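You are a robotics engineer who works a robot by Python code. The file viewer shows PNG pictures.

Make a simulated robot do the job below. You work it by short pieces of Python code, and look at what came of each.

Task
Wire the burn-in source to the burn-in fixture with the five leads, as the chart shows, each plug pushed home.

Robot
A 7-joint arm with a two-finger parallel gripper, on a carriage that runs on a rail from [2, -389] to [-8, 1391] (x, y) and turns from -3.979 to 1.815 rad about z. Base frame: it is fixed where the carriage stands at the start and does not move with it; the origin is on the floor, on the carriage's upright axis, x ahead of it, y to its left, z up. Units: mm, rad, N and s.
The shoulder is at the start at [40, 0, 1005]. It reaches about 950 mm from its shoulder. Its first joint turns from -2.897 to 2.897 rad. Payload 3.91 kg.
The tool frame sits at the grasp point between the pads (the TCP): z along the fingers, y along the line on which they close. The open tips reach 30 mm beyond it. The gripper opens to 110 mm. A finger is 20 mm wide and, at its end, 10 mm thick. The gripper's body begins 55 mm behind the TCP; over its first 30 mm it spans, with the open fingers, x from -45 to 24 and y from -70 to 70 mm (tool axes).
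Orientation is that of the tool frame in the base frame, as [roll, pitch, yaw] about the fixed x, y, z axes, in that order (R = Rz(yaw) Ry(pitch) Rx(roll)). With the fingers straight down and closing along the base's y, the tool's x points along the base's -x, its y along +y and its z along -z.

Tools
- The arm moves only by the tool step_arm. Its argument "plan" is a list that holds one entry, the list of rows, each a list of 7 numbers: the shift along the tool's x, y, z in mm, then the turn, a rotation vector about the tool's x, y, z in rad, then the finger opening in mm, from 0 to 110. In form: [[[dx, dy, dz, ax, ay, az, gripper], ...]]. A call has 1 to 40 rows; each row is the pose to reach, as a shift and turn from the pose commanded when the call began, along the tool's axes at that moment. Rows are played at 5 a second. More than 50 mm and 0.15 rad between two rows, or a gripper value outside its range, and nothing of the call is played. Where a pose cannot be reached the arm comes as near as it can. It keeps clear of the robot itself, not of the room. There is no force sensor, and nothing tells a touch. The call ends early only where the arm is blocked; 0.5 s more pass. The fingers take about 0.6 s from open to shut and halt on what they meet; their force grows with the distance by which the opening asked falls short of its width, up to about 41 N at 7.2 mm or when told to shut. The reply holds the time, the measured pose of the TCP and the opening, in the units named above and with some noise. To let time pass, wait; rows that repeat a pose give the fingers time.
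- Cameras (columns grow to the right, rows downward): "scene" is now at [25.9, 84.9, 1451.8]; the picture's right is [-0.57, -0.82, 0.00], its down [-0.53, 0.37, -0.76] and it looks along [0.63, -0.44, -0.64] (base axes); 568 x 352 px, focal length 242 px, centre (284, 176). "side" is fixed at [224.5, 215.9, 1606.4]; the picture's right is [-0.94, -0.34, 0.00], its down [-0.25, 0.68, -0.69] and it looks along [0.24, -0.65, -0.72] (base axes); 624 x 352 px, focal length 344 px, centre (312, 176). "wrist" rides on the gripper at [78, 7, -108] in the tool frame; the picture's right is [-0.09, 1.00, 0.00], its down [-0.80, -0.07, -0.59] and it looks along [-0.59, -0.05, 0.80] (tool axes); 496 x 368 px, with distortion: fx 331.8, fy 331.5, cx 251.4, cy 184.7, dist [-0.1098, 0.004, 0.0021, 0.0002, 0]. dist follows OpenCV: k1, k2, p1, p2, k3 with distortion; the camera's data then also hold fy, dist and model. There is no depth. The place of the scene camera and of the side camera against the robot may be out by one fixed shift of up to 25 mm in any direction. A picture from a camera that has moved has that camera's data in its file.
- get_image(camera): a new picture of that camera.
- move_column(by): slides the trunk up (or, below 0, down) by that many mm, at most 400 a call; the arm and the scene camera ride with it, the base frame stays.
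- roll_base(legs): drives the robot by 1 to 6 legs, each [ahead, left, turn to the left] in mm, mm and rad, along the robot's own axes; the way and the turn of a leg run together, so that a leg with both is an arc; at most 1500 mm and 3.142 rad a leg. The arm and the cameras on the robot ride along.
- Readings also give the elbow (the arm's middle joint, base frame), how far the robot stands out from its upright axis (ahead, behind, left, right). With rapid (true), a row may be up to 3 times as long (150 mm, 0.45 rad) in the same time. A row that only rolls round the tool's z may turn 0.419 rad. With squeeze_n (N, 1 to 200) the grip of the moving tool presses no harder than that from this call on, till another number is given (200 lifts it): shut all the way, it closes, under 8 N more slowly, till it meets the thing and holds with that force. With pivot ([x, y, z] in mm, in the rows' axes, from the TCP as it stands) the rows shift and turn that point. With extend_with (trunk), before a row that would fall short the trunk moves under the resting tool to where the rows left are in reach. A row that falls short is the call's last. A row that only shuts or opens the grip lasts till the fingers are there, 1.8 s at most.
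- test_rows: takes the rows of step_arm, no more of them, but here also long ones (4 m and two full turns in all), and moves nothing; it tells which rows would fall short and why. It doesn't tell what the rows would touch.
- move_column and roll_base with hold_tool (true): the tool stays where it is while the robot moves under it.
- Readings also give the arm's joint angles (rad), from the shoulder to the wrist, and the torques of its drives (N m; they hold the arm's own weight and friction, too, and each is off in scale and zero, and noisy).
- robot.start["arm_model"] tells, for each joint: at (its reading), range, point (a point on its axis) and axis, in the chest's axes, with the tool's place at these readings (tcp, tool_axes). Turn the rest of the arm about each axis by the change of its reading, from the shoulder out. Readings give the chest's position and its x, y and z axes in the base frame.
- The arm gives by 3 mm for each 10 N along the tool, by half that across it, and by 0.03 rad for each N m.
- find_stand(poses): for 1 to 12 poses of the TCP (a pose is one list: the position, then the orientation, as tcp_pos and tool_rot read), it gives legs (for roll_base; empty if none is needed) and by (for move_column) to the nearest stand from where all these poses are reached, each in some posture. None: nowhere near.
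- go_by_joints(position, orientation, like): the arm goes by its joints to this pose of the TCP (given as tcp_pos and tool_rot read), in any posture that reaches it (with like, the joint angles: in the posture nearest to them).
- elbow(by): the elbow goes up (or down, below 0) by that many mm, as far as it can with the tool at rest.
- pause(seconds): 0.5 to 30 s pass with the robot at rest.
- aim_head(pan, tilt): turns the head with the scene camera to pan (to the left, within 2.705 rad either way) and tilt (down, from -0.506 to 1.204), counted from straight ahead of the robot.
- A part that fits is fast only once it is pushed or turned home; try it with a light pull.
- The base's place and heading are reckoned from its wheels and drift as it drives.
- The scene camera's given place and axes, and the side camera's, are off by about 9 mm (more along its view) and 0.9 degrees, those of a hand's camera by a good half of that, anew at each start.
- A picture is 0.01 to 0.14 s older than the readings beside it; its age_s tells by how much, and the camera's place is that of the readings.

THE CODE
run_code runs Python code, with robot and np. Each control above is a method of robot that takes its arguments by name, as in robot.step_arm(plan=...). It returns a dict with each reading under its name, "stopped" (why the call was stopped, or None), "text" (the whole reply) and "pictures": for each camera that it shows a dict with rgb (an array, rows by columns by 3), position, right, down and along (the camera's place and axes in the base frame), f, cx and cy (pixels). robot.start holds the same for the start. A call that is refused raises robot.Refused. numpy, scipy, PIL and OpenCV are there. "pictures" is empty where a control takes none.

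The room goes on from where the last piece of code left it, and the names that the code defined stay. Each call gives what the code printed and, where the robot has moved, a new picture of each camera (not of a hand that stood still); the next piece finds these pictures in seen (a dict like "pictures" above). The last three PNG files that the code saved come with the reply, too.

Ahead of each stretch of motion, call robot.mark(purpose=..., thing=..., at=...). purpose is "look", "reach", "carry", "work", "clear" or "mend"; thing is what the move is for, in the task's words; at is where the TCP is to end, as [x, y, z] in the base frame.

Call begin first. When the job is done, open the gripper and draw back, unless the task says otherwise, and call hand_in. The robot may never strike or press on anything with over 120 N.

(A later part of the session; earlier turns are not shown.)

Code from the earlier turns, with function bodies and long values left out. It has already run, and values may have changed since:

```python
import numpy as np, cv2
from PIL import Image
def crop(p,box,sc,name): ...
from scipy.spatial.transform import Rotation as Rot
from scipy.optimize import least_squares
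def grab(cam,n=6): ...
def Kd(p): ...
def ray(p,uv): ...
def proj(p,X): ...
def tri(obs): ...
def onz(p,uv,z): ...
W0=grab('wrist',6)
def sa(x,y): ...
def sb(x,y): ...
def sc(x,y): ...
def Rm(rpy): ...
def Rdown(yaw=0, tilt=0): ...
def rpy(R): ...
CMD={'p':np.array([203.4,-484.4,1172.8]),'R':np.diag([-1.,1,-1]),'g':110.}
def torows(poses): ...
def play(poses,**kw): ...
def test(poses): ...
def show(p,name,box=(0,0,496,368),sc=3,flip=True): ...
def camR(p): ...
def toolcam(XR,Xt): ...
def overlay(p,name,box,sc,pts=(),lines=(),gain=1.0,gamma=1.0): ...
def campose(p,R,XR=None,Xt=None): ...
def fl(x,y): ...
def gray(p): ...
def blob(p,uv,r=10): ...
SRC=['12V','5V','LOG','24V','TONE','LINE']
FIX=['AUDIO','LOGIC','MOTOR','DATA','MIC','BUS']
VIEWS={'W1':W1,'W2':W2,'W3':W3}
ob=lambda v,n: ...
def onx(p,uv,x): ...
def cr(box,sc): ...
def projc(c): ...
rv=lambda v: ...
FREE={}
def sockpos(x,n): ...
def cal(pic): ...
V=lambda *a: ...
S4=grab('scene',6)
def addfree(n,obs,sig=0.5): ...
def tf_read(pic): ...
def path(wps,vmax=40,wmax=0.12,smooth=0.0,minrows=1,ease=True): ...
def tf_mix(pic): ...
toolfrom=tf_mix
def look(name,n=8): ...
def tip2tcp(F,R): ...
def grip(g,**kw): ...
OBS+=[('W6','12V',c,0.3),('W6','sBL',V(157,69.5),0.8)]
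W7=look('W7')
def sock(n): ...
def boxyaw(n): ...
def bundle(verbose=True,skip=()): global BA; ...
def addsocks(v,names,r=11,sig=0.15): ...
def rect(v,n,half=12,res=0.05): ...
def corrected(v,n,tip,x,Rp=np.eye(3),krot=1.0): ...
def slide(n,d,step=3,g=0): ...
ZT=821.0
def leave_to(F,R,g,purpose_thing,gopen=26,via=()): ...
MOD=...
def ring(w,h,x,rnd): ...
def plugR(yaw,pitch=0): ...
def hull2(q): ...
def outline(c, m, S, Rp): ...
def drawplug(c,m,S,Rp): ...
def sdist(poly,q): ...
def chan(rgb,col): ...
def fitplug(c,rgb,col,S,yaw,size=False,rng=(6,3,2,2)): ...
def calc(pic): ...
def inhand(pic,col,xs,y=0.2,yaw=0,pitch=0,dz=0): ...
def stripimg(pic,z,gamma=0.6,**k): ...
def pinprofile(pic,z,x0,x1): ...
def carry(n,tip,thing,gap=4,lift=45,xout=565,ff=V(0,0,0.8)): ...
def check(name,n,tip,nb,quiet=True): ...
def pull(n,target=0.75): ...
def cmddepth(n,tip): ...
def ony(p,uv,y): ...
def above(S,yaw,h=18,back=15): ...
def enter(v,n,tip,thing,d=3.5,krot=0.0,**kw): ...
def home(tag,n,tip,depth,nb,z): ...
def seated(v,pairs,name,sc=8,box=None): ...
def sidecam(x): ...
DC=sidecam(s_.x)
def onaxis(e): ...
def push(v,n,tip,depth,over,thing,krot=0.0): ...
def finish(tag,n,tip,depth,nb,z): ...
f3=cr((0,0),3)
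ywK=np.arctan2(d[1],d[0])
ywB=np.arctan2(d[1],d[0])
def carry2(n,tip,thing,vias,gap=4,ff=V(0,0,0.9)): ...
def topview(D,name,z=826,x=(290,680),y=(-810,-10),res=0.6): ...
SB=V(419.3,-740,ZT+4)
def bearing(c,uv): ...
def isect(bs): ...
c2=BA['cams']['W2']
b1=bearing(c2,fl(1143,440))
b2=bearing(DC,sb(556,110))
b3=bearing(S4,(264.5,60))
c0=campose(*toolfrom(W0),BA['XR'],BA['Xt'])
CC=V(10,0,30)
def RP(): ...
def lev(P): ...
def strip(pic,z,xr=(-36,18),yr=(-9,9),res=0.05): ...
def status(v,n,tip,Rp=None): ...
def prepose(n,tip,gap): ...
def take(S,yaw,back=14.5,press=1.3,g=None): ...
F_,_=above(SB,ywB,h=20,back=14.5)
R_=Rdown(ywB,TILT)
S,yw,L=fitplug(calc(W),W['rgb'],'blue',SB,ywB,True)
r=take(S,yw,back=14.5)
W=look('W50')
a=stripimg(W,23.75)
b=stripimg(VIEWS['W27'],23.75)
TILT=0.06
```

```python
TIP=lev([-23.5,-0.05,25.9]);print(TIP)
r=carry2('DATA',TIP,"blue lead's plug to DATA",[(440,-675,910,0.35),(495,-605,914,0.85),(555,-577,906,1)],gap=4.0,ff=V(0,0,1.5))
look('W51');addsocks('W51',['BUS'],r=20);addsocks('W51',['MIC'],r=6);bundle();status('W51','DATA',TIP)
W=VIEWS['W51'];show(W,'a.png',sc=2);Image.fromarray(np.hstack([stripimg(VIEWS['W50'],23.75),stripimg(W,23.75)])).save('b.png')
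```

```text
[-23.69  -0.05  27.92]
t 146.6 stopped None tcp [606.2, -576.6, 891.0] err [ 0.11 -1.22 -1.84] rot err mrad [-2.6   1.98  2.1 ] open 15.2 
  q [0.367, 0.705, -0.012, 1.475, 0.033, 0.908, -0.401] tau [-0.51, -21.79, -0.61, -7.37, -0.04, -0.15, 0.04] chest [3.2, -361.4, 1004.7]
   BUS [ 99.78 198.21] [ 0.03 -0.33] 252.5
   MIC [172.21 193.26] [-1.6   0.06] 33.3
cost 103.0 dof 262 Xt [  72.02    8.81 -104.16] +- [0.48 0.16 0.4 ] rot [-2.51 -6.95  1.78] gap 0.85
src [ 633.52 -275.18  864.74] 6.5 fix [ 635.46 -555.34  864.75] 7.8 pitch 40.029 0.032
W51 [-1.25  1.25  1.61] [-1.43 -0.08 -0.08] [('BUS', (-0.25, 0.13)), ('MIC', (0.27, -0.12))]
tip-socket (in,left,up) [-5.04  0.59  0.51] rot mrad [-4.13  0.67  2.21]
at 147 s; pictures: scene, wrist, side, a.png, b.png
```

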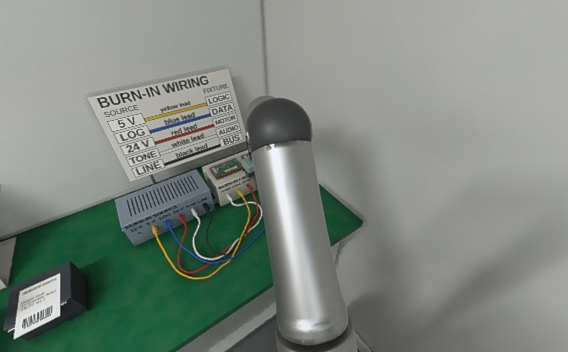

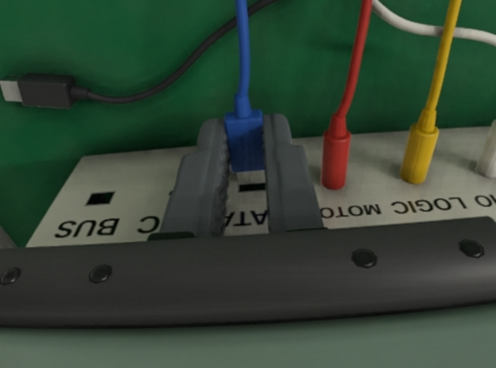

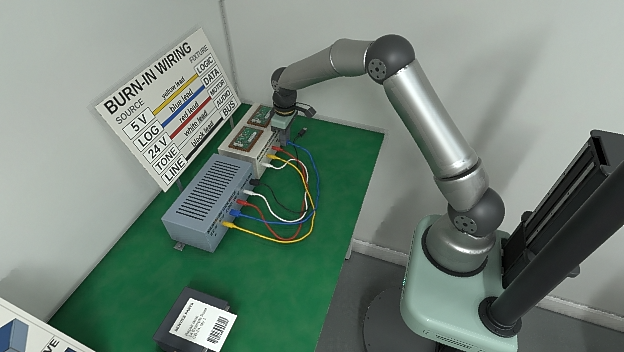

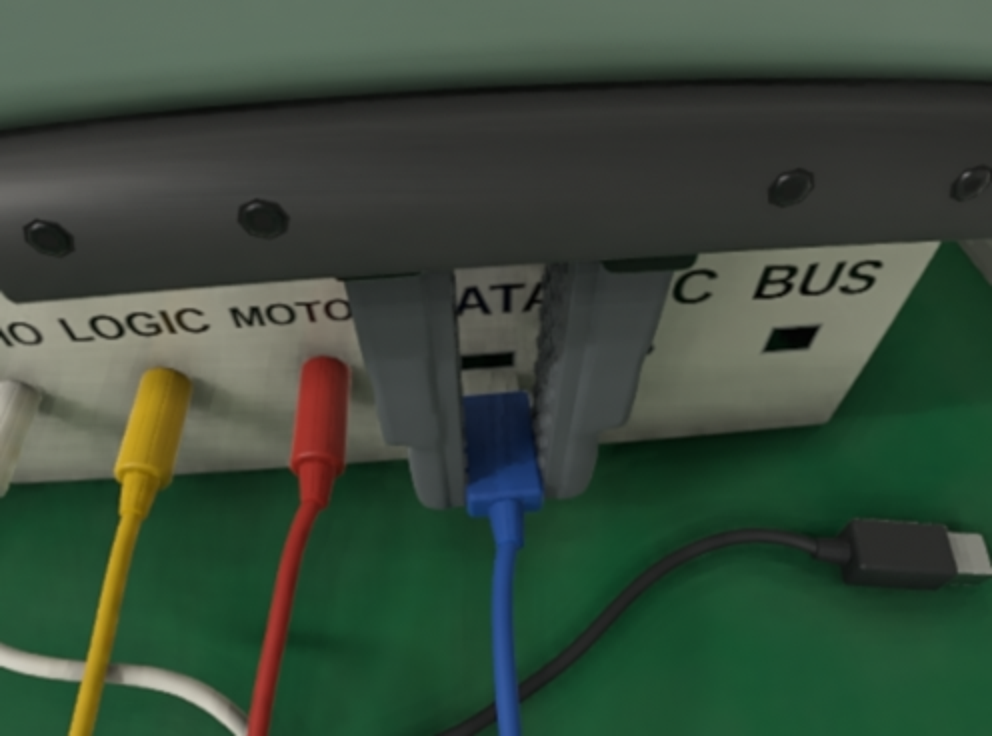

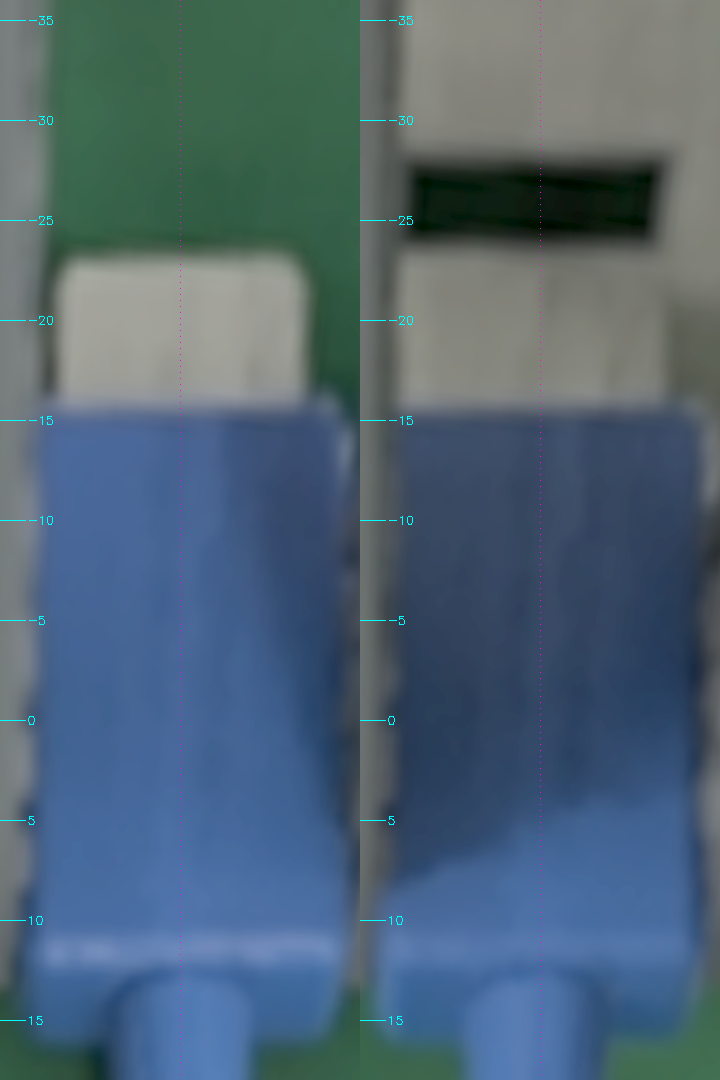

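```python
OBS[:]=[o for o in OBS if not(o[0]=='W51' and o[1]=='MIC')];bundle()
def facept(n,dy,dz): yw=boxyaw(n);return sock(n)+dy*V(-np.sin(yw),np.cos(yw),0)+V(0,0,dz)
def patch(v,n,dy,dz,hw,hh,res=0.2):
    Y,Z=np.meshgrid(np.arange(hw,-hw,-res),np.arange(hh,-hh,-res));yw=boxyaw(n)
    P=facept(n,dy,dz)+Y[...,None]*V(-np.sin(yw),np.cos(yw),0)+Z[...,None]*V(0,0,1)
    uv=proj(BA['cams'][v],P.reshape(-1,3)).reshape(*Y.shape,2).astype(np.float32)
    return cv2.remap(gray(VIEWS[v]).astype(np.float32),uv[...,0],uv[...,1],cv2.INTER_CUBIC)
def match(name,n,dy,dz,hw,hh,ref,views,sig=0.2):
    A=patch(ref,n,dy,dz,hw,hh);P=facept(n,dy,dz)
    if name not in FREE: FREE[name]=P;OBS.append((ref,name,proj(BA['cams'][ref],P)[0],sig))
    ims=[A]
    for v in views:
        B=patch(v,n,dy,dz,hw,hh);M=np.eye(2,3,dtype=np.float32)
        cc,M=cv2.findTransformECC(cv2.GaussianBlur(A,(0,0),2),cv2.GaussianBlur(B,(0,0),2),M,cv2.MOTION_TRANSLATION,(3,100,1e-6),None,1)
        sy,sz=-M[0,2]*0.2,-M[1,2]*0.2;print(name,v,'cc',round(cc,3),'shift',round(sy,2),round(sz,2));ims.append(B)
        OBS[:]=[o for o in OBS if not(o[0]==v and o[1]==name)]+[(v,name,proj(BA['cams'][v],facept(n,dy+sy,dz+sz))[0],sig)]
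    return np.hstack(ims)
ims=[match('tLOGIC','LOGIC',0,18.5,19,6,'W2',['W47','redRp','W51']),match('tBUS','BUS',0,19.5,19,6.5,'W2',['W51']),match('tMOT','MOTOR',6,18.5,13,6,'W2',['W51'])]
wd=max(i.shape[1] for i in ims);Image.fromarray(np.clip(np.vstack([np.pad(i,((0,4),(0,wd-i.shape[1]))) for i in ims]),0,255).astype(np.uint8)).resize((wd*2,2*sum(i.shape[0]+4 for i in ims))).save('a.png')
TC=toolcam(BA['XR'],BA['Xt']);OBS.append(('W51','DATA',proj(TC,lev([-26.0,0.4,23.75]))[0],0.4))
bundle();status('W51','DATA',TIP)
```

```text
cost 81.9 dof 260 Xt [  72.03    8.81 -104.17] +- [0.48 0.15 0.4 ] rot [-2.71 -6.99  2.19] gap 0.86
src [ 633.46 -275.19  864.88] 6.0 fix [ 635.25 -555.21  864.89] 7.3 pitch 40.012 0.032
W51 [ 0.11 -0.02  0.11] [-0.04 -0.03  0.04] [('BUS', (-0.0, 0.0))]
tLOGIC W47 cc 0.649 shift 0.03 0.35
tLOGIC redRp cc 0.824 shift -0.26 0.14
tLOGIC W51 cc 0.975 shift -0.76 -0.19
tBUS W51 cc 0.979 shift 0.11 -0.15
tMOT W51 cc 0.946 shift -0.63 -0.14
cost 85.1 dof 269 Xt [  72.03    8.8  -104.17] +- [0.48 0.15 0.4 ] rot [-2.75 -6.93  2.13] gap 0.86
src [ 633.48 -275.19  864.83] 6.0 fix [ 635.31 -555.26  864.83] 7.6 pitch 40.019 0.032
W51 [-0.23  0.32  0.7 ] [ 0.59  0.02 -0.67] [('BUS', (0.01, -0.03)), ('tLOGIC', (0.01, 0.05)), ('tBUS', (-0.04, 0.02)), ('tMOT', (0.01, 0.01)), ('DATA', (0.08, -0.07))]
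tip-socket (in,left,up) [-3.88 -0.39 -0.48] rot mrad [-2.11  0.77  1.85]
at 147 s; pictures: a.png
```

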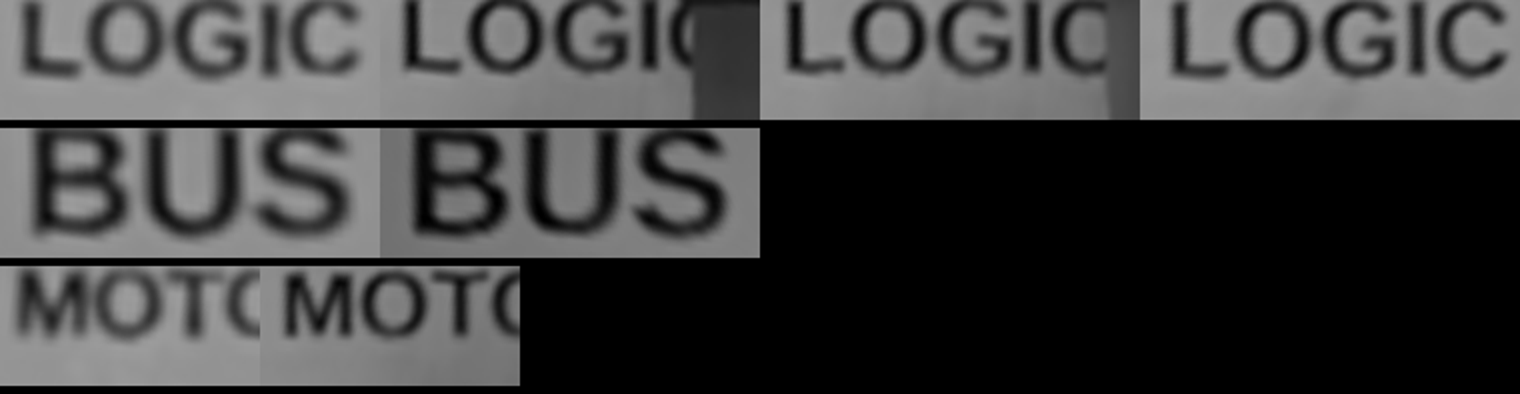

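```python
OBS[:]=[o for o in OBS if not(o[1]=='tLOGIC' and o[0] in('W47','redRp'))];bundle()
def onface(name,ref='W2',n='MOTOR'):
    o,v=ray(BA['cams'][ref],[q[2] for q in OBS if q[0]==ref and q[1]==name][0]);yw=boxyaw(n);nn=V(np.cos(yw),np.sin(yw),0)
    return o+v*((sock(n)-o)@nn)/(v@nn)
def localfit(v):
    O=[o for o in OBS if o[0]==v];P=np.array([sock(o[1]) if o[1] in SRC+FIX else onface(o[1]) for o in O]);U=np.array([o[2] for o in O]);sg=np.array([o[3] for o in O])[:,None]
    p0,R0=toolfrom(VIEWS[v])
    f=lambda x:np.r_[((proj(campose(p0+x[:3],rv(x[3:])@R0,BA['XR'],BA['Xt']),P)-U)/sg).ravel(),x[:3]/1.0,x[3:]/0.0015]
    s=least_squares(f,np.zeros(6),x_scale='jac');BA['tools'][v]=(p0+s.x[:3],rv(s.x[3:])@R0);BA['cams'][v]=campose(*BA['tools'][v],BA['XR'],BA['Xt'])
    print('  local',s.x[:3],[(o[1],tuple(np.round(r_,2).tolist())) for o,r_ in zip(O,s.fun[:-6].reshape(-1,2)*sg)])
status('W51','DATA',TIP);localfit('W51');status('W51','DATA',TIP)
```

```text
cost 83.9 dof 265 Xt [  72.04    8.8  -104.17] +- [0.48 0.15 0.4 ] rot [-2.77 -7.02  2.08] gap 0.86
src [ 633.48 -275.19  864.84] 6.1 fix [ 635.3  -555.24  864.85] 7.4 pitch 40.017 0.032
W51 [-0.31  0.34  0.7 ] [ 0.22 -0.04 -0.28] [('BUS', (0.01, -0.03)), ('tLOGIC', (0.01, 0.01)), ('tBUS', (-0.04, 0.02)), ('tMOT', (0.02, 0.01)), ('DATA', (0.06, 0.04))]
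tip-socket (in,left,up) [-3.94 -0.38 -0.5 ] rot mrad [-2.47  0.71  2.39]
  local [-0.39  0.36  0.75] [('BUS', (0.06, -0.02)), ('tLOGIC', (-0.02, 0.02)), ('tBUS', (-0.12, 0.03)), ('tMOT', (0.04, -0.04)), ('DATA', (0.04, 0.09))]
tip-socket (in,left,up) [-4.02 -0.36 -0.45] rot mrad [-2.62  0.64  2.55]
at 147 s; pictures: none, as the robot has not moved
```

```python
r=enter('W51','DATA',TIP,"blue lead's plug into DATA",d=5.0)
def check2(name,n,tip,socks,labels):
    import io,contextlib
    look(name)
    with contextlib.redirect_stdout(io.StringIO()) as f:
        for k in socks: addsocks(name,[k],r=19 if k in('LOG','DATA','BUS','LINE') else 9)
        BA['cams'][name]=cal(VIEWS[name])
        if socks: localfit(name)
    for l in labels: match(*LAB[l],'W2',[name])
    localfit(name);return status(name,n,tip)
LAB={'tLOGIC':('tLOGIC','LOGIC',0,18.5,19,6),'tBUS':('tBUS','BUS',0,19.5,19,6.5),'tMOT':('tMOT','MOTOR',6,18.5,13,6)}
e,w=check2('W52','DATA',TIP,['BUS'],['tLOGIC','tBUS'])
Image.fromarray(np.hstack([stripimg(VIEWS[k],23.75) for k in('W51','W52')])).save('b.png')
```

```text
tip-socket (in,left,up) [-4.02 -0.36 -0.45] rot mrad [-2.62  0.64  2.55]
t 147.7 stopped None tcp [613.1, -575.9, 890.8] err [-2.   -0.95 -2.48] rot err mrad [-2.68 11.98  1.11] open 15.2 
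  q [0.361, 0.724, -0.014, 1.436, 0.031, 0.934, -0.394] tau [-0.98, -22.93, 0.02, -10.5, 0.17, -1.39, -0.02] chest [2.9, -361.4, 1004.7]
tLOGIC W52 cc 0.967 shift -0.19 0.07
tBUS W52 cc 0.972 shift 0.19 0.09
  local [-0.34 -0.07  0.05] [('BUS', (0.08, 0.06)), ('tLOGIC', (0.01, -0.01)), ('tBUS', (-0.13, -0.09))]
tip-socket (in,left,up) [ 2.26 -0.01 -0.31] rot mrad [-2.33 10.43  1.82]
at 148 s; pictures: scene, wrist, side, b.png
```

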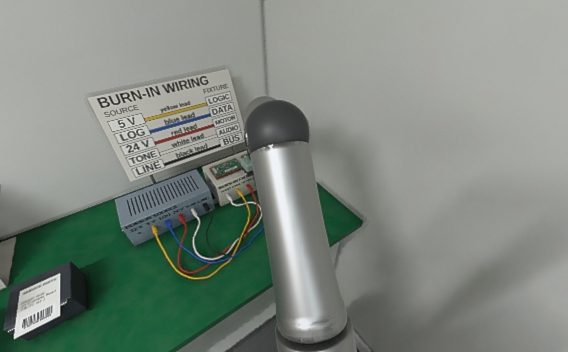

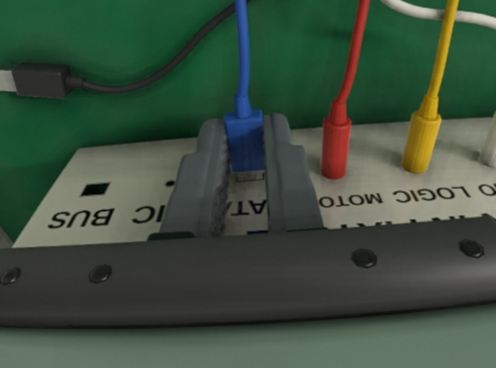

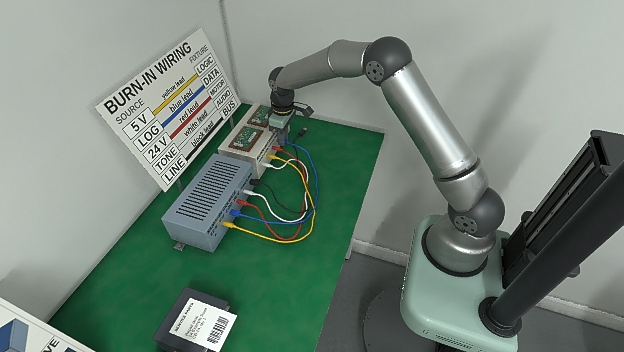

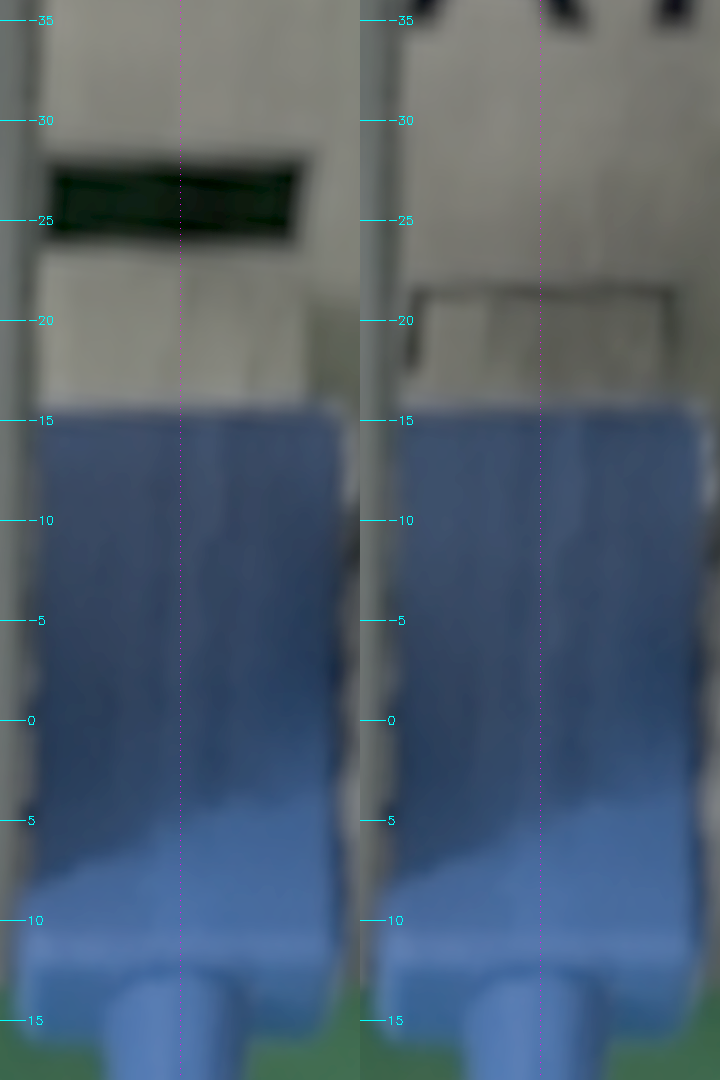

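```python
print(cmddepth('DATA',TIP))
r=slide('DATA',5.5,2.5);e,w=check2('W53','DATA',TIP,['BUS'],['tLOGIC','tBUS'])
if e[0]>5:
    r=slide('DATA',16.2-cmddepth('DATA',TIP),2.5);e,w=check2('W54','DATA',TIP,['BUS'],['tLOGIC','tBUS']);d=onaxis(e)
    if d>8.6 and r['joint torques'][5]<-3.2:
        r=slide('DATA',d-2.0-cmddepth('DATA',TIP),3);e,w=check2('W55','DATA',TIP,['BUS'],['tLOGIC','tBUS']);onaxis(e)
    Image.fromarray(np.hstack([stripimg(VIEWS[k],23.75) for k in('W53','W54','W55') if k in VIEWS])).save('b.png')
```

```text
4.97371765369978
t 148.6 stopped None tcp [617.4, -576.1, 891.2] err [-3.2  -1.19 -2.08] rot err mrad [-1.7  13.99  1.17] open 15.2 
  q [0.358, 0.737, -0.014, 1.414, 0.03, 0.948, -0.389] tau [-1.87, -22.65, 0.45, -11.32, 0.39, -2.07, 0.05] chest [2.7, -361.4, 1004.7]
tLOGIC W53 cc 0.974 shift 0.53 0.14
tBUS W53 cc 0.983 shift 0.15 0.11
  local [ 0.16 -0.8  -0.2 ] [('BUS', (0.07, 0.03)), ('tLOGIC', (-0.01, -0.02)), ('tBUS', (-0.11, -0.04))]
tip-socket (in,left,up) [ 6.94  0.03 -0.34] rot mrad [-1.52 13.81  1.72]
t 149.4 stopped None tcp [620.2, -575.4, 891.3] err [-6.13 -0.53 -1.98] rot err mrad [-0.8  23.99  2.22] open 15.2 
  q [0.354, 0.749, -0.016, 1.391, 0.028, 0.969, -0.386] tau [-3.64, -23.03, 1.7, -14.73, 0.85, -4.38, 0.07] chest [0.2, -362.2, 1005.7]
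tLOGIC W54 cc 0.969 shift -0.03 0.04
tBUS W54 cc 0.984 shift 0.17 0.1
  local [-0.72 -0.49 -0.16] [('BUS', (0.06, 0.05)), ('tLOGIC', (0.0, -0.01)), ('tBUS', (-0.11, -0.09))]
tip-socket (in,left,up) [ 9.04  0.   -0.41] rot mrad [-0.18 22.41  2.21]
   depth with the plug on the axis 8.76
t 150.4 stopped None tcp [618.8, -576.3, 890.2] err [ 1.91 -1.36 -3.08] rot err mrad [-6.56 -2.06  1.85] open 15.2 
  q [0.36, 0.73, -0.012, 1.426, 0.033, 0.925, -0.391] tau [0.44, -22.0, -0.88, -5.67, -0.16, 1.34, -0.05] chest [1.4, -361.1, 1005.1]
tLOGIC W55 cc 0.973 shift -0.04 -0.2
tBUS W55 cc 0.979 shift 0.08 -0.01
  local [0.32 0.5  0.07] [('BUS', (0.03, 0.0)), ('tLOGIC', (0.0, 0.03)), ('tBUS', (-0.05, -0.03))]
tip-socket (in,left,up) [ 9.17  0.02 -0.25] rot mrad [-4.38 -3.82  1.46]
   depth with the plug on the axis 9.0
at 150 s; pictures: scene, wrist, side, b.png
```

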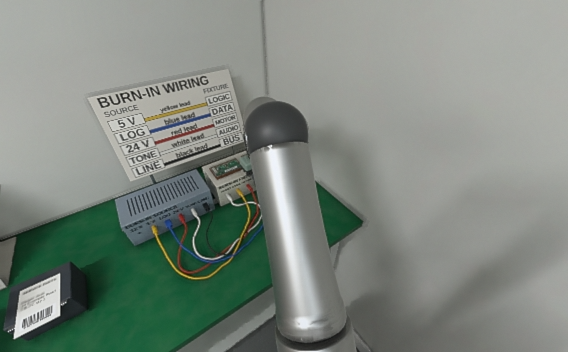

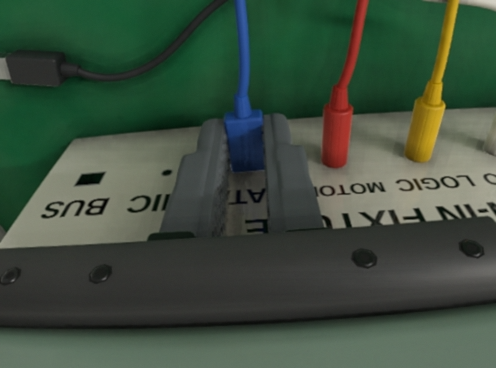

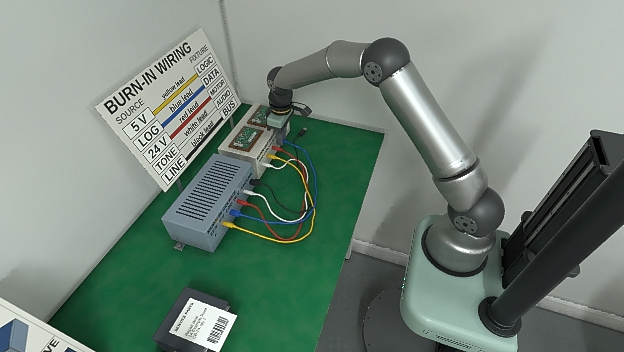

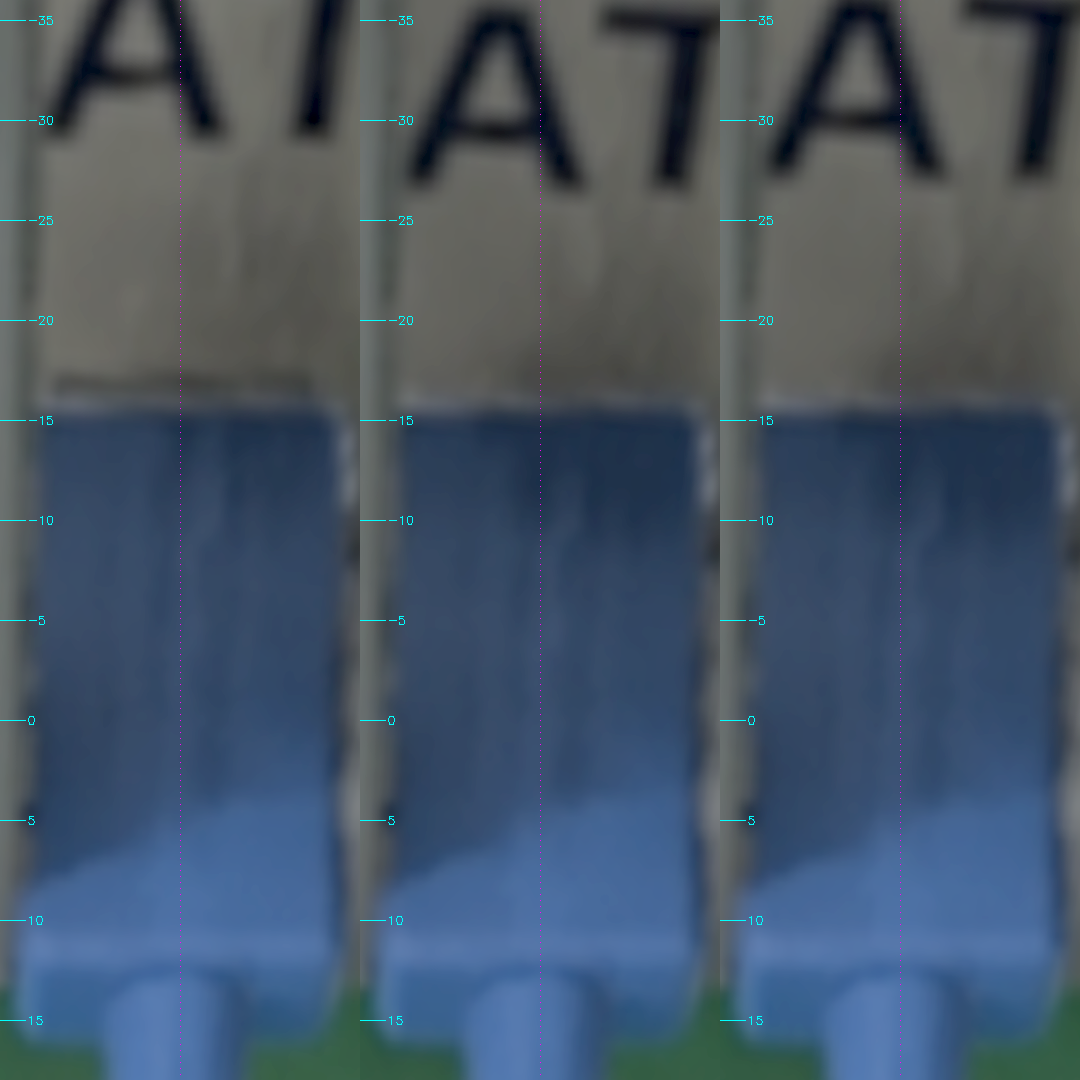

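```python
TILT=0
SK=V(587.3,-695.9,ZT+5.5);ty=V(-np.sin(ywK),np.cos(ywK),0);SK2=SK-15*ty
F_,R_=above(SK2,ywK,h=20,back=14)
print('rail corner',tip2tcp(F_,R_)+R_@V(24,51.5,-55),'face x',facept('BUS',-10,0)[0])
r=leave_to(F_,R_,58,"black lead's right plug",gopen=24);print(r['stands out'])
W=look('W56');L=drawplug(calc(W),MOD['black'],SK,plugR(ywK))
overlay(W,'a.png',(0,0,496,260),3,lines=L,gamma=0.6)
```

```text
rail corner [ 629.48 -664.32  926.  ] face x 636.1214071940639
t 151.0 stopped None tcp [617.4, -576.1, 890.6] err [ 0.51 -1.16 -2.68] rot err mrad [-0.61  2.    1.21] open 24.1 
  q [0.361, 0.73, -0.01, 1.428, 0.035, 0.932, -0.394] tau [-0.23, -21.47, -0.74, -8.23, -0.08, 0.02, 0.01] chest [1.0, -361.0, 1005.1]
t 155.4 stopped None tcp [574.7, -681.7, 870.2] err [-0.07 -2.05 -0.8 ] rot err mrad [1.57 3.38 0.14] open 58.2 
  q [0.304, 0.838, -0.401, 1.349, 0.344, 1.025, 0.972] tau [-0.4, -23.01, -3.31, -7.17, -0.05, -0.11, -0.03] chest [1.0, -361.0, 1005.1]
[630.0, 209.0, 1962.0, 380.0]
at 155 s; pictures: scene, wrist, side, a.png
```

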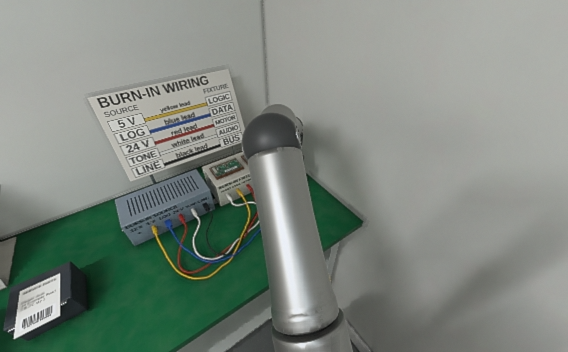

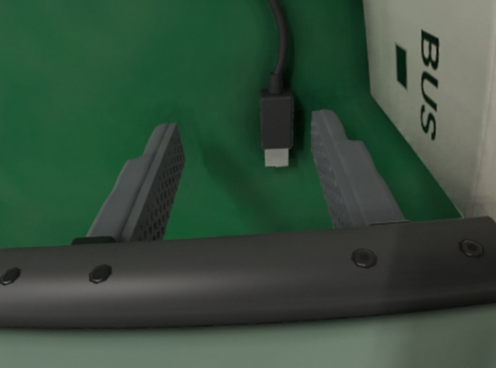

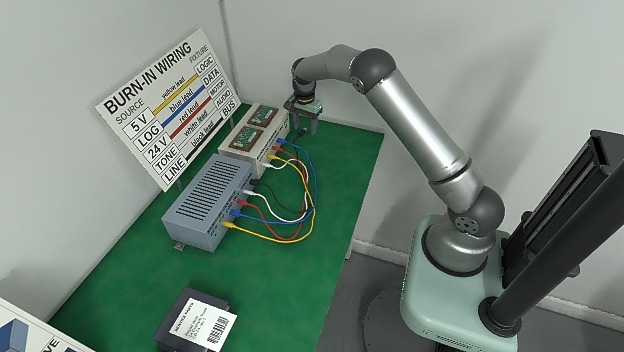

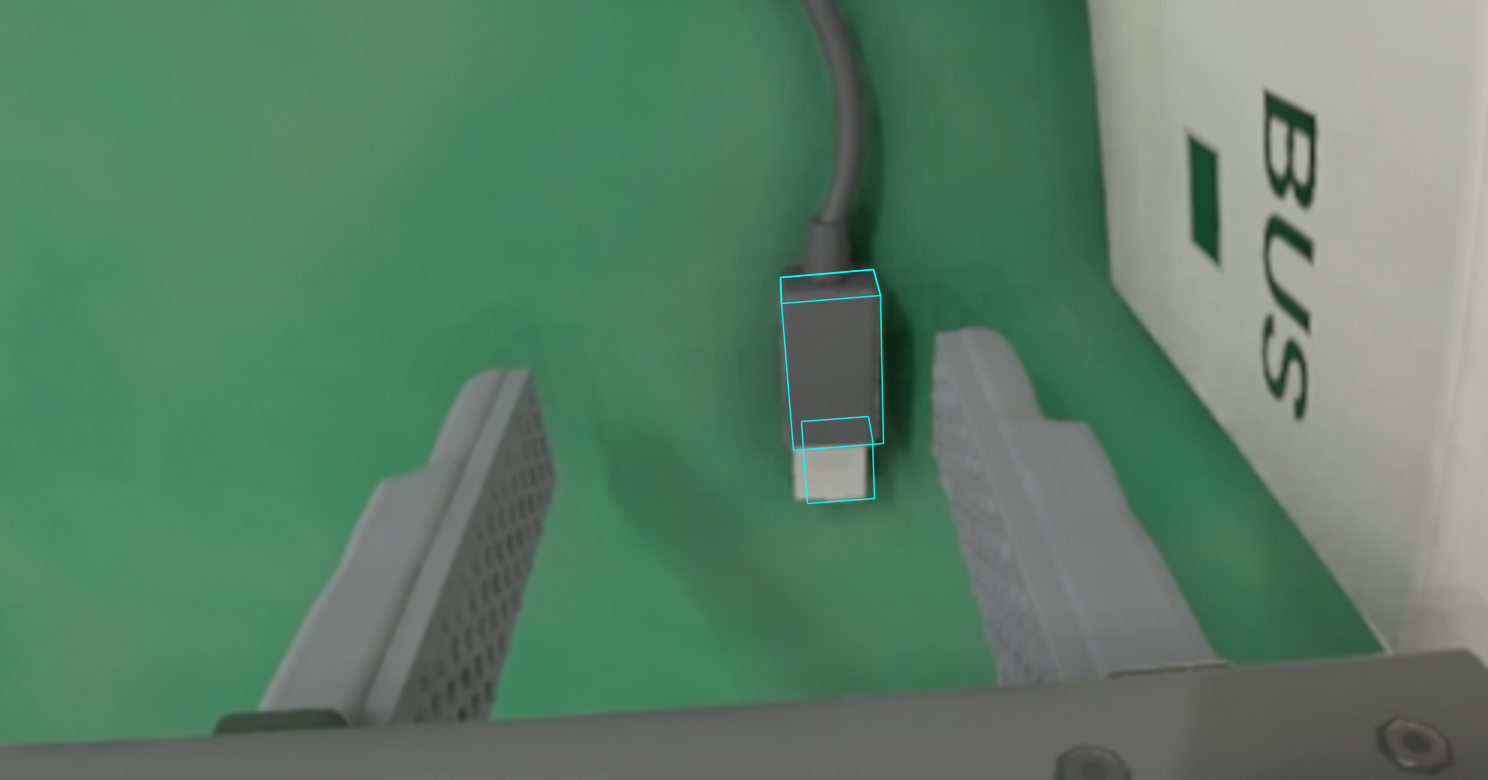

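```python
R_=CMD['R'];p_=CMD['p']+V(0,0,-17)+R_@V(0.5,0,0)
ps=path([(p_,R_,58,7)],ease=False)+[(p_,R_,g) for g in(50,42,35,28,22)]
r=play(ps)
W=look('W57');overlay(W,'a.png',(165,45,325,215),7,gamma=0.5)
```

```text
t 158.1 stopped None tcp [574.9, -680.1, 851.1] err [ 0.05 -0.94 -2.9 ] rot err mrad [2.23 1.25 0.14] open 22.2 
  q [0.307, 0.862, -0.391, 1.36, 0.354, 0.99, 0.967] tau [-0.41, -23.14, -3.46, -7.31, -0.07, -0.02, 0.03] chest [1.1, -361.0, 1005.1]
at 158 s; pictures: scene, wrist, side, a.png
```

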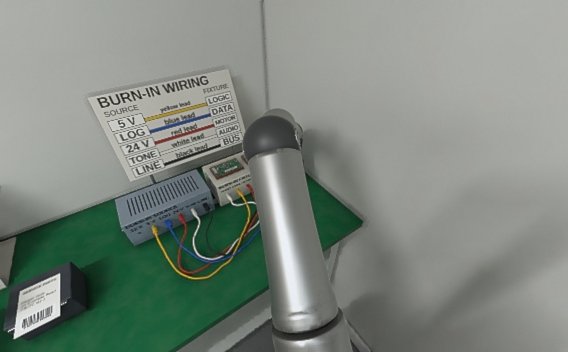

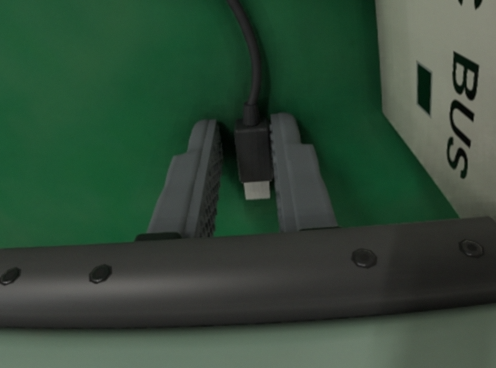

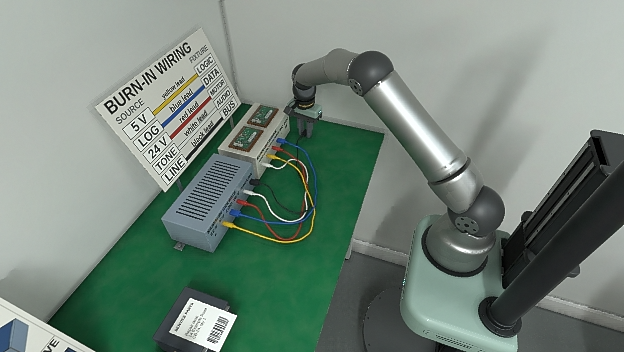

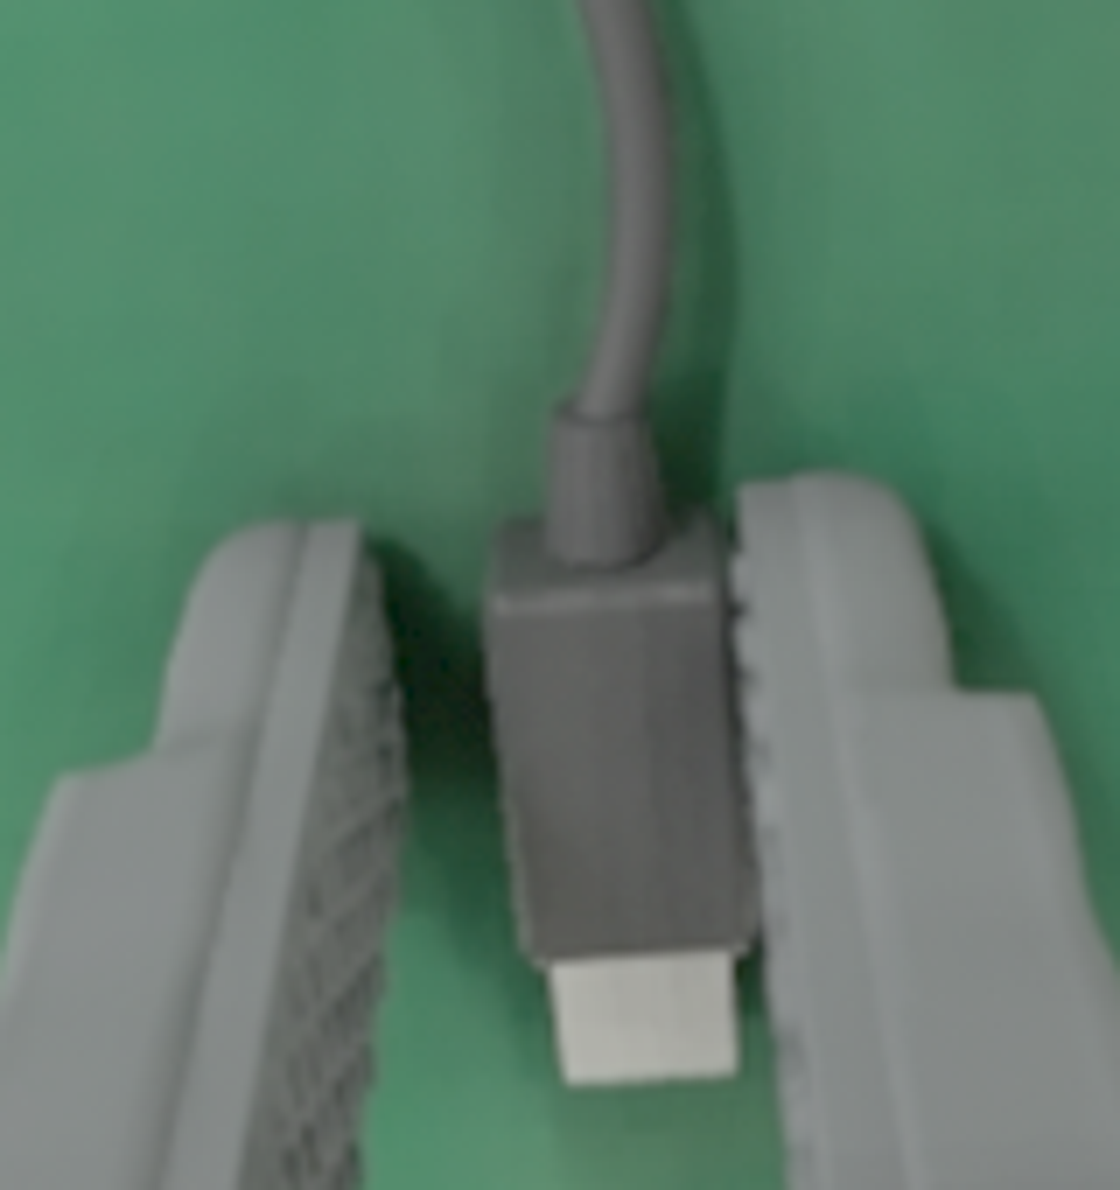

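```python
r=play(path([(CMD['p']+V(0,0,-4.2)+CMD['R']@V(-1.5,0,0),CMD['R'],22,4)],ease=False))
r=grip(0)
W=look('W58');Image.fromarray(np.hstack([stripimg(W,20.5),stripimg(W7,20.5)])).save('a.png')
```

```text
t 158.8 stopped None tcp [573.3, -681.5, 849.5] err [-1.31 -0.86 -0.3 ] rot err mrad [ 1.88 -0.91  0.14] open 22.2 
  q [0.311, 0.866, -0.389, 1.361, 0.356, 0.984, 0.963] tau [-0.67, -21.09, -3.23, -6.31, -0.12, -0.14, 0.05] chest [0.9, -360.9, 1005.2]
t 159.4 stopped None tcp [573.3, -681.6, 849.5] err [-1.31 -0.96 -0.3 ] rot err mrad [-0.1  -0.58  0.14] open 14.3 
  q [0.311, 0.866, -0.391, 1.361, 0.356, 0.984, 0.963] tau [-0.15, -20.24, -3.01, -5.98, -0.1, -0.12, 0.03] chest [0.9, -360.9, 1005.1]
at 159 s; pictures: scene, wrist, side, a.png
```

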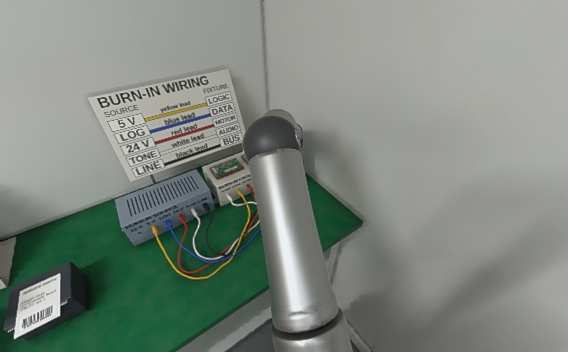

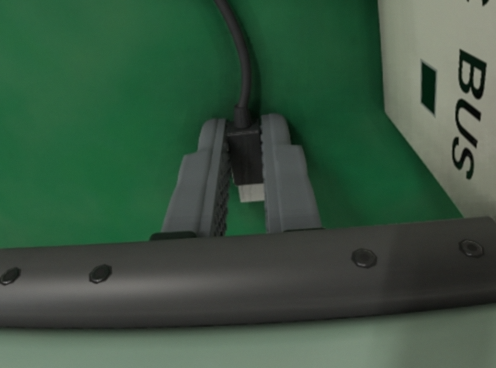

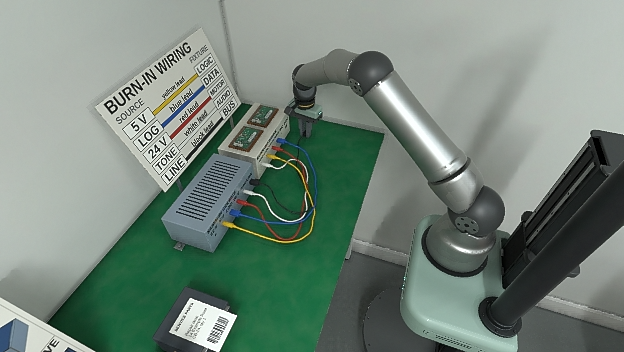

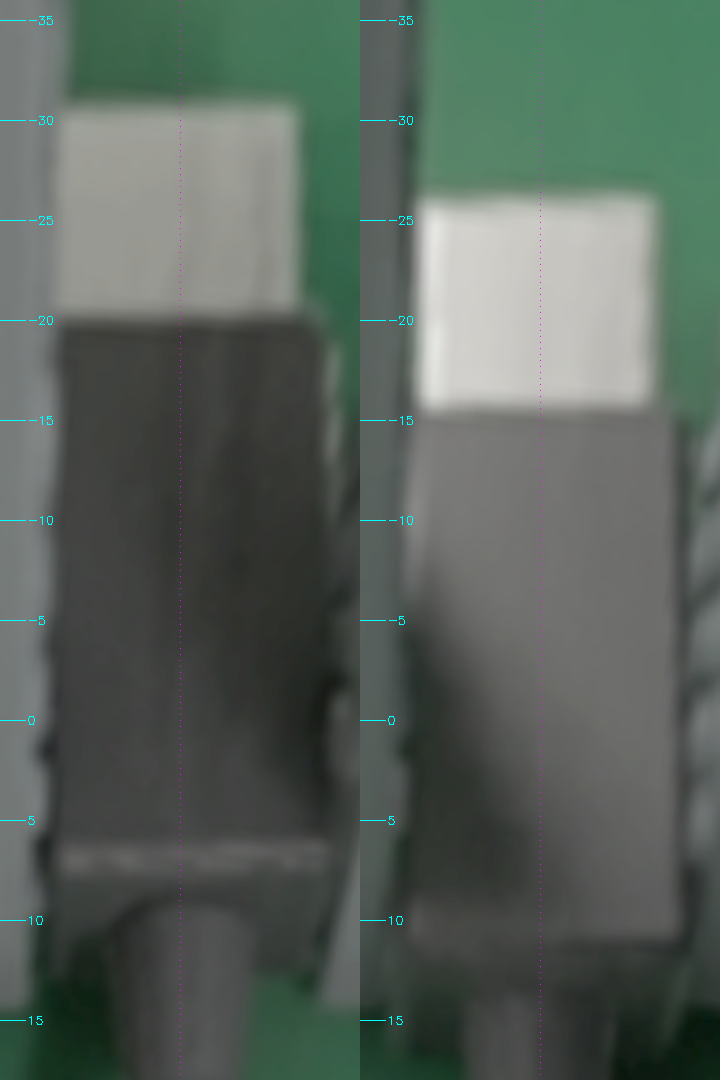

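```python
TIP=V(-30.8,0.05,24.5)
r=carry2('BUS',TIP,"black lead's plug to BUS",[(566,-672,897,0.4),(565,-658,896,0.95)],gap=4.0,ff=V(0,0,1.8))
look('W59');W=VIEWS['W59'];show(W,'a.png',sc=2);Image.fromarray(np.hstack([stripimg(VIEWS['W58'],20.5),stripimg(W,20.5)])).save('b.png')
```

```text
t 164.0 stopped None tcp [599.3, -656.3, 889.6] err [-1.95 -0.71 -1.55] rot err mrad [ 4.59  1.03 -1.86] open 14.2 
  q [0.485, 0.805, -0.01, 1.286, 0.01, 1.051, -0.499] tau [-0.6, -23.72, -0.8, -7.71, -0.1, -0.1, 0.03] chest [1.1, -361.0, 1005.1]
at 164 s; pictures: scene, wrist, side, a.png, b.png
```

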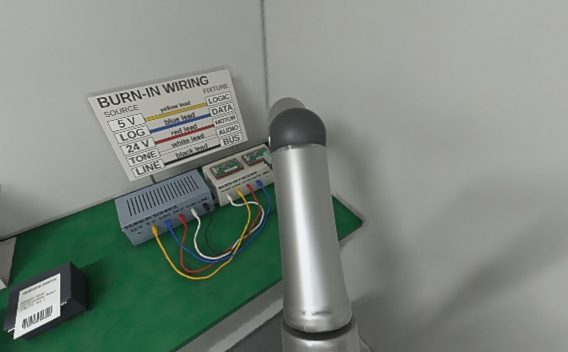

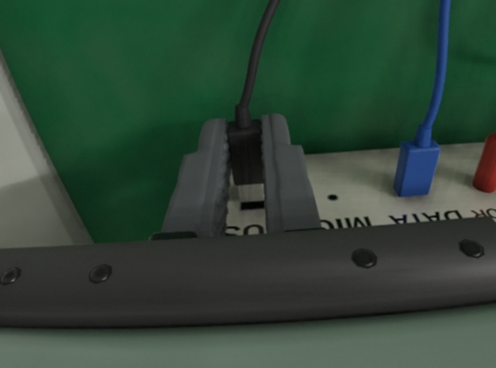

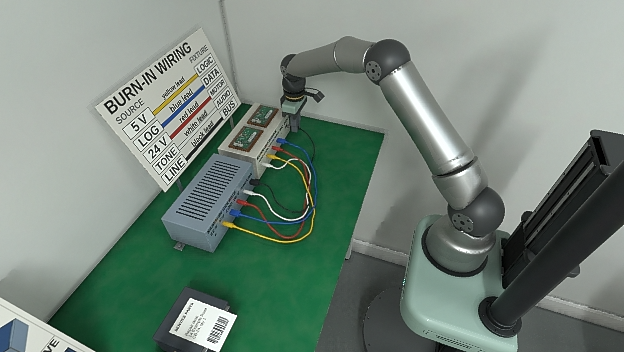

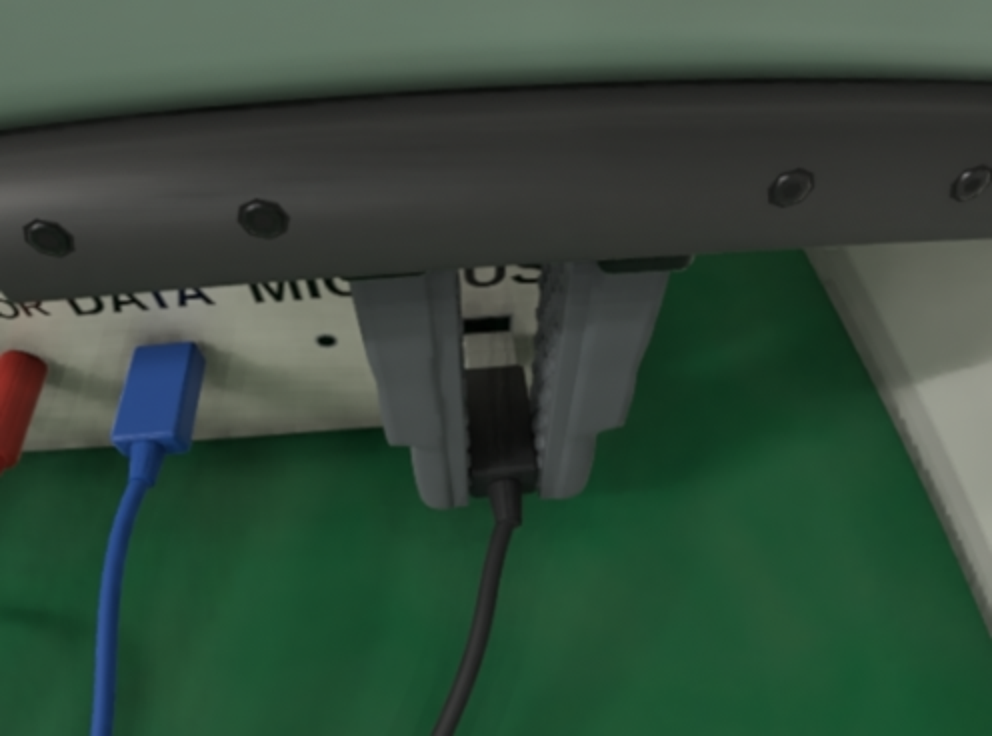

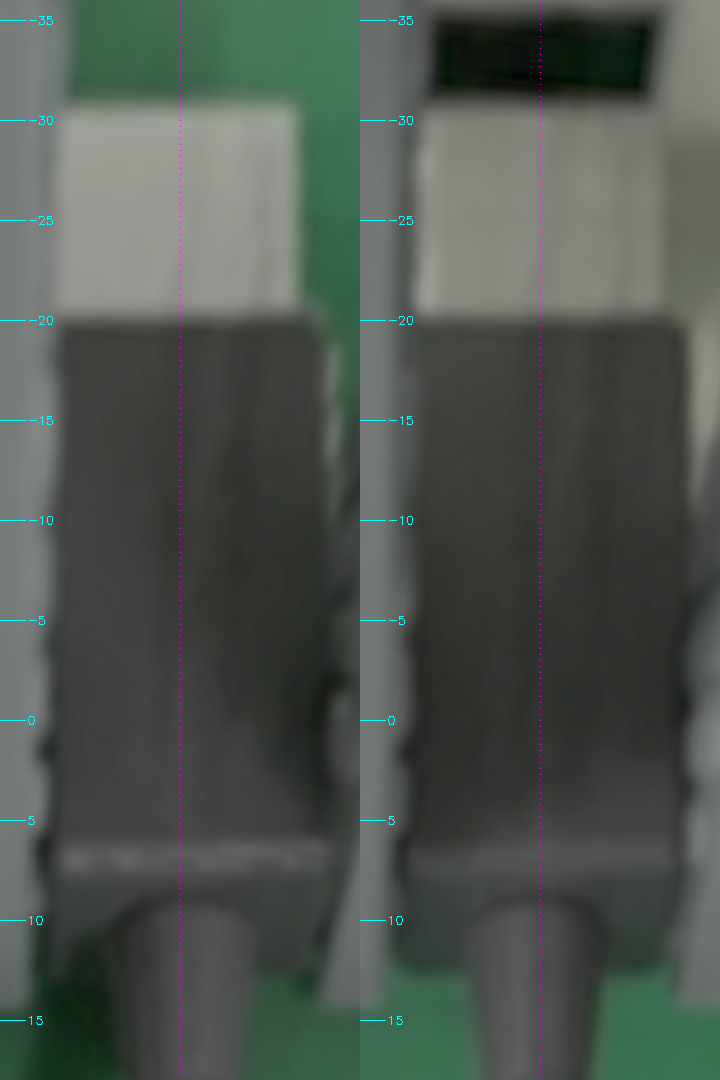

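```python
addsocks('W59',['MIC'],r=9);BA['cams']['W59']=cal(W);localfit('W59')
LAB['tDA']=('tDA','DATA',0,16.5,19,3.3);LAB['tOR']=('tOR','MOTOR',-10,17.3,7.5,3.3);LAB['tMI']=('tMI','MIC',7,16.3,10,3.2)
for it in range(2):
    ims=[match(*LAB[l],'W2',['W59']) for l in('tDA','tOR','tMI')];localfit('W59');status('W59','BUS',TIP)
wd=max(i.shape[1] for i in ims);Image.fromarray(np.clip(np.vstack([np.pad(i,((0,4),(0,wd-i.shape[1]))) for i in ims]),0,255).astype(np.uint8)).resize((wd*3,3*sum(i.shape[0]+4 for i in ims))).save('a.png')
c=BA['cams']['W59'];hole=proj(c,np.array([facept('BUS',a*6.25,b*4.35) for a,b in((1,1),(-1,1),(-1,-1),(1,-1),(1,1))]))
overlay(W,'b.png',(225,170,285,225),16,lines=[hole],gamma=0.7)
```

```text
MIC [332.28 197.03] [ 0.05 -1.79] 41.7
  local [ 0.69 -0.09  0.55] [('MIC', (-0.0, 0.01))]
tDA W59 cc 0.988 shift -0.13 0.15
tOR W59 cc 0.636 shift -0.21 0.05
tMI W59 cc 0.988 shift -0.15 0.11
  local [ 0.52 -0.1   0.7 ] [('MIC', (-0.07, 0.11)), ('tDA', (-0.08, -0.11)), ('tOR', (0.06, 0.04)), ('tMI', (0.14, -0.09))]
tip-socket (in,left,up) [-5.31 -0.24  0.83] rot mrad [ 3.84 -0.2   0.16]
tDA W59 cc 0.969 shift 0.0 0.12
tOR W59 cc 0.614 shift 0.02 0.05
tMI W59 cc 0.975 shift -0.09 0.09
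  local [ 0.6  -0.07  0.6 ] [('MIC', (-0.08, 0.13)), ('tDA', (-0.03, -0.1)), ('tOR', (0.03, 0.01)), ('tMI', (0.14, -0.1))]
tip-socket (in,left,up) [-5.22 -0.21  0.73] rot mrad [ 3.6  -0.25  0.3 ]
at 164 s; pictures: a.png, b.png
```

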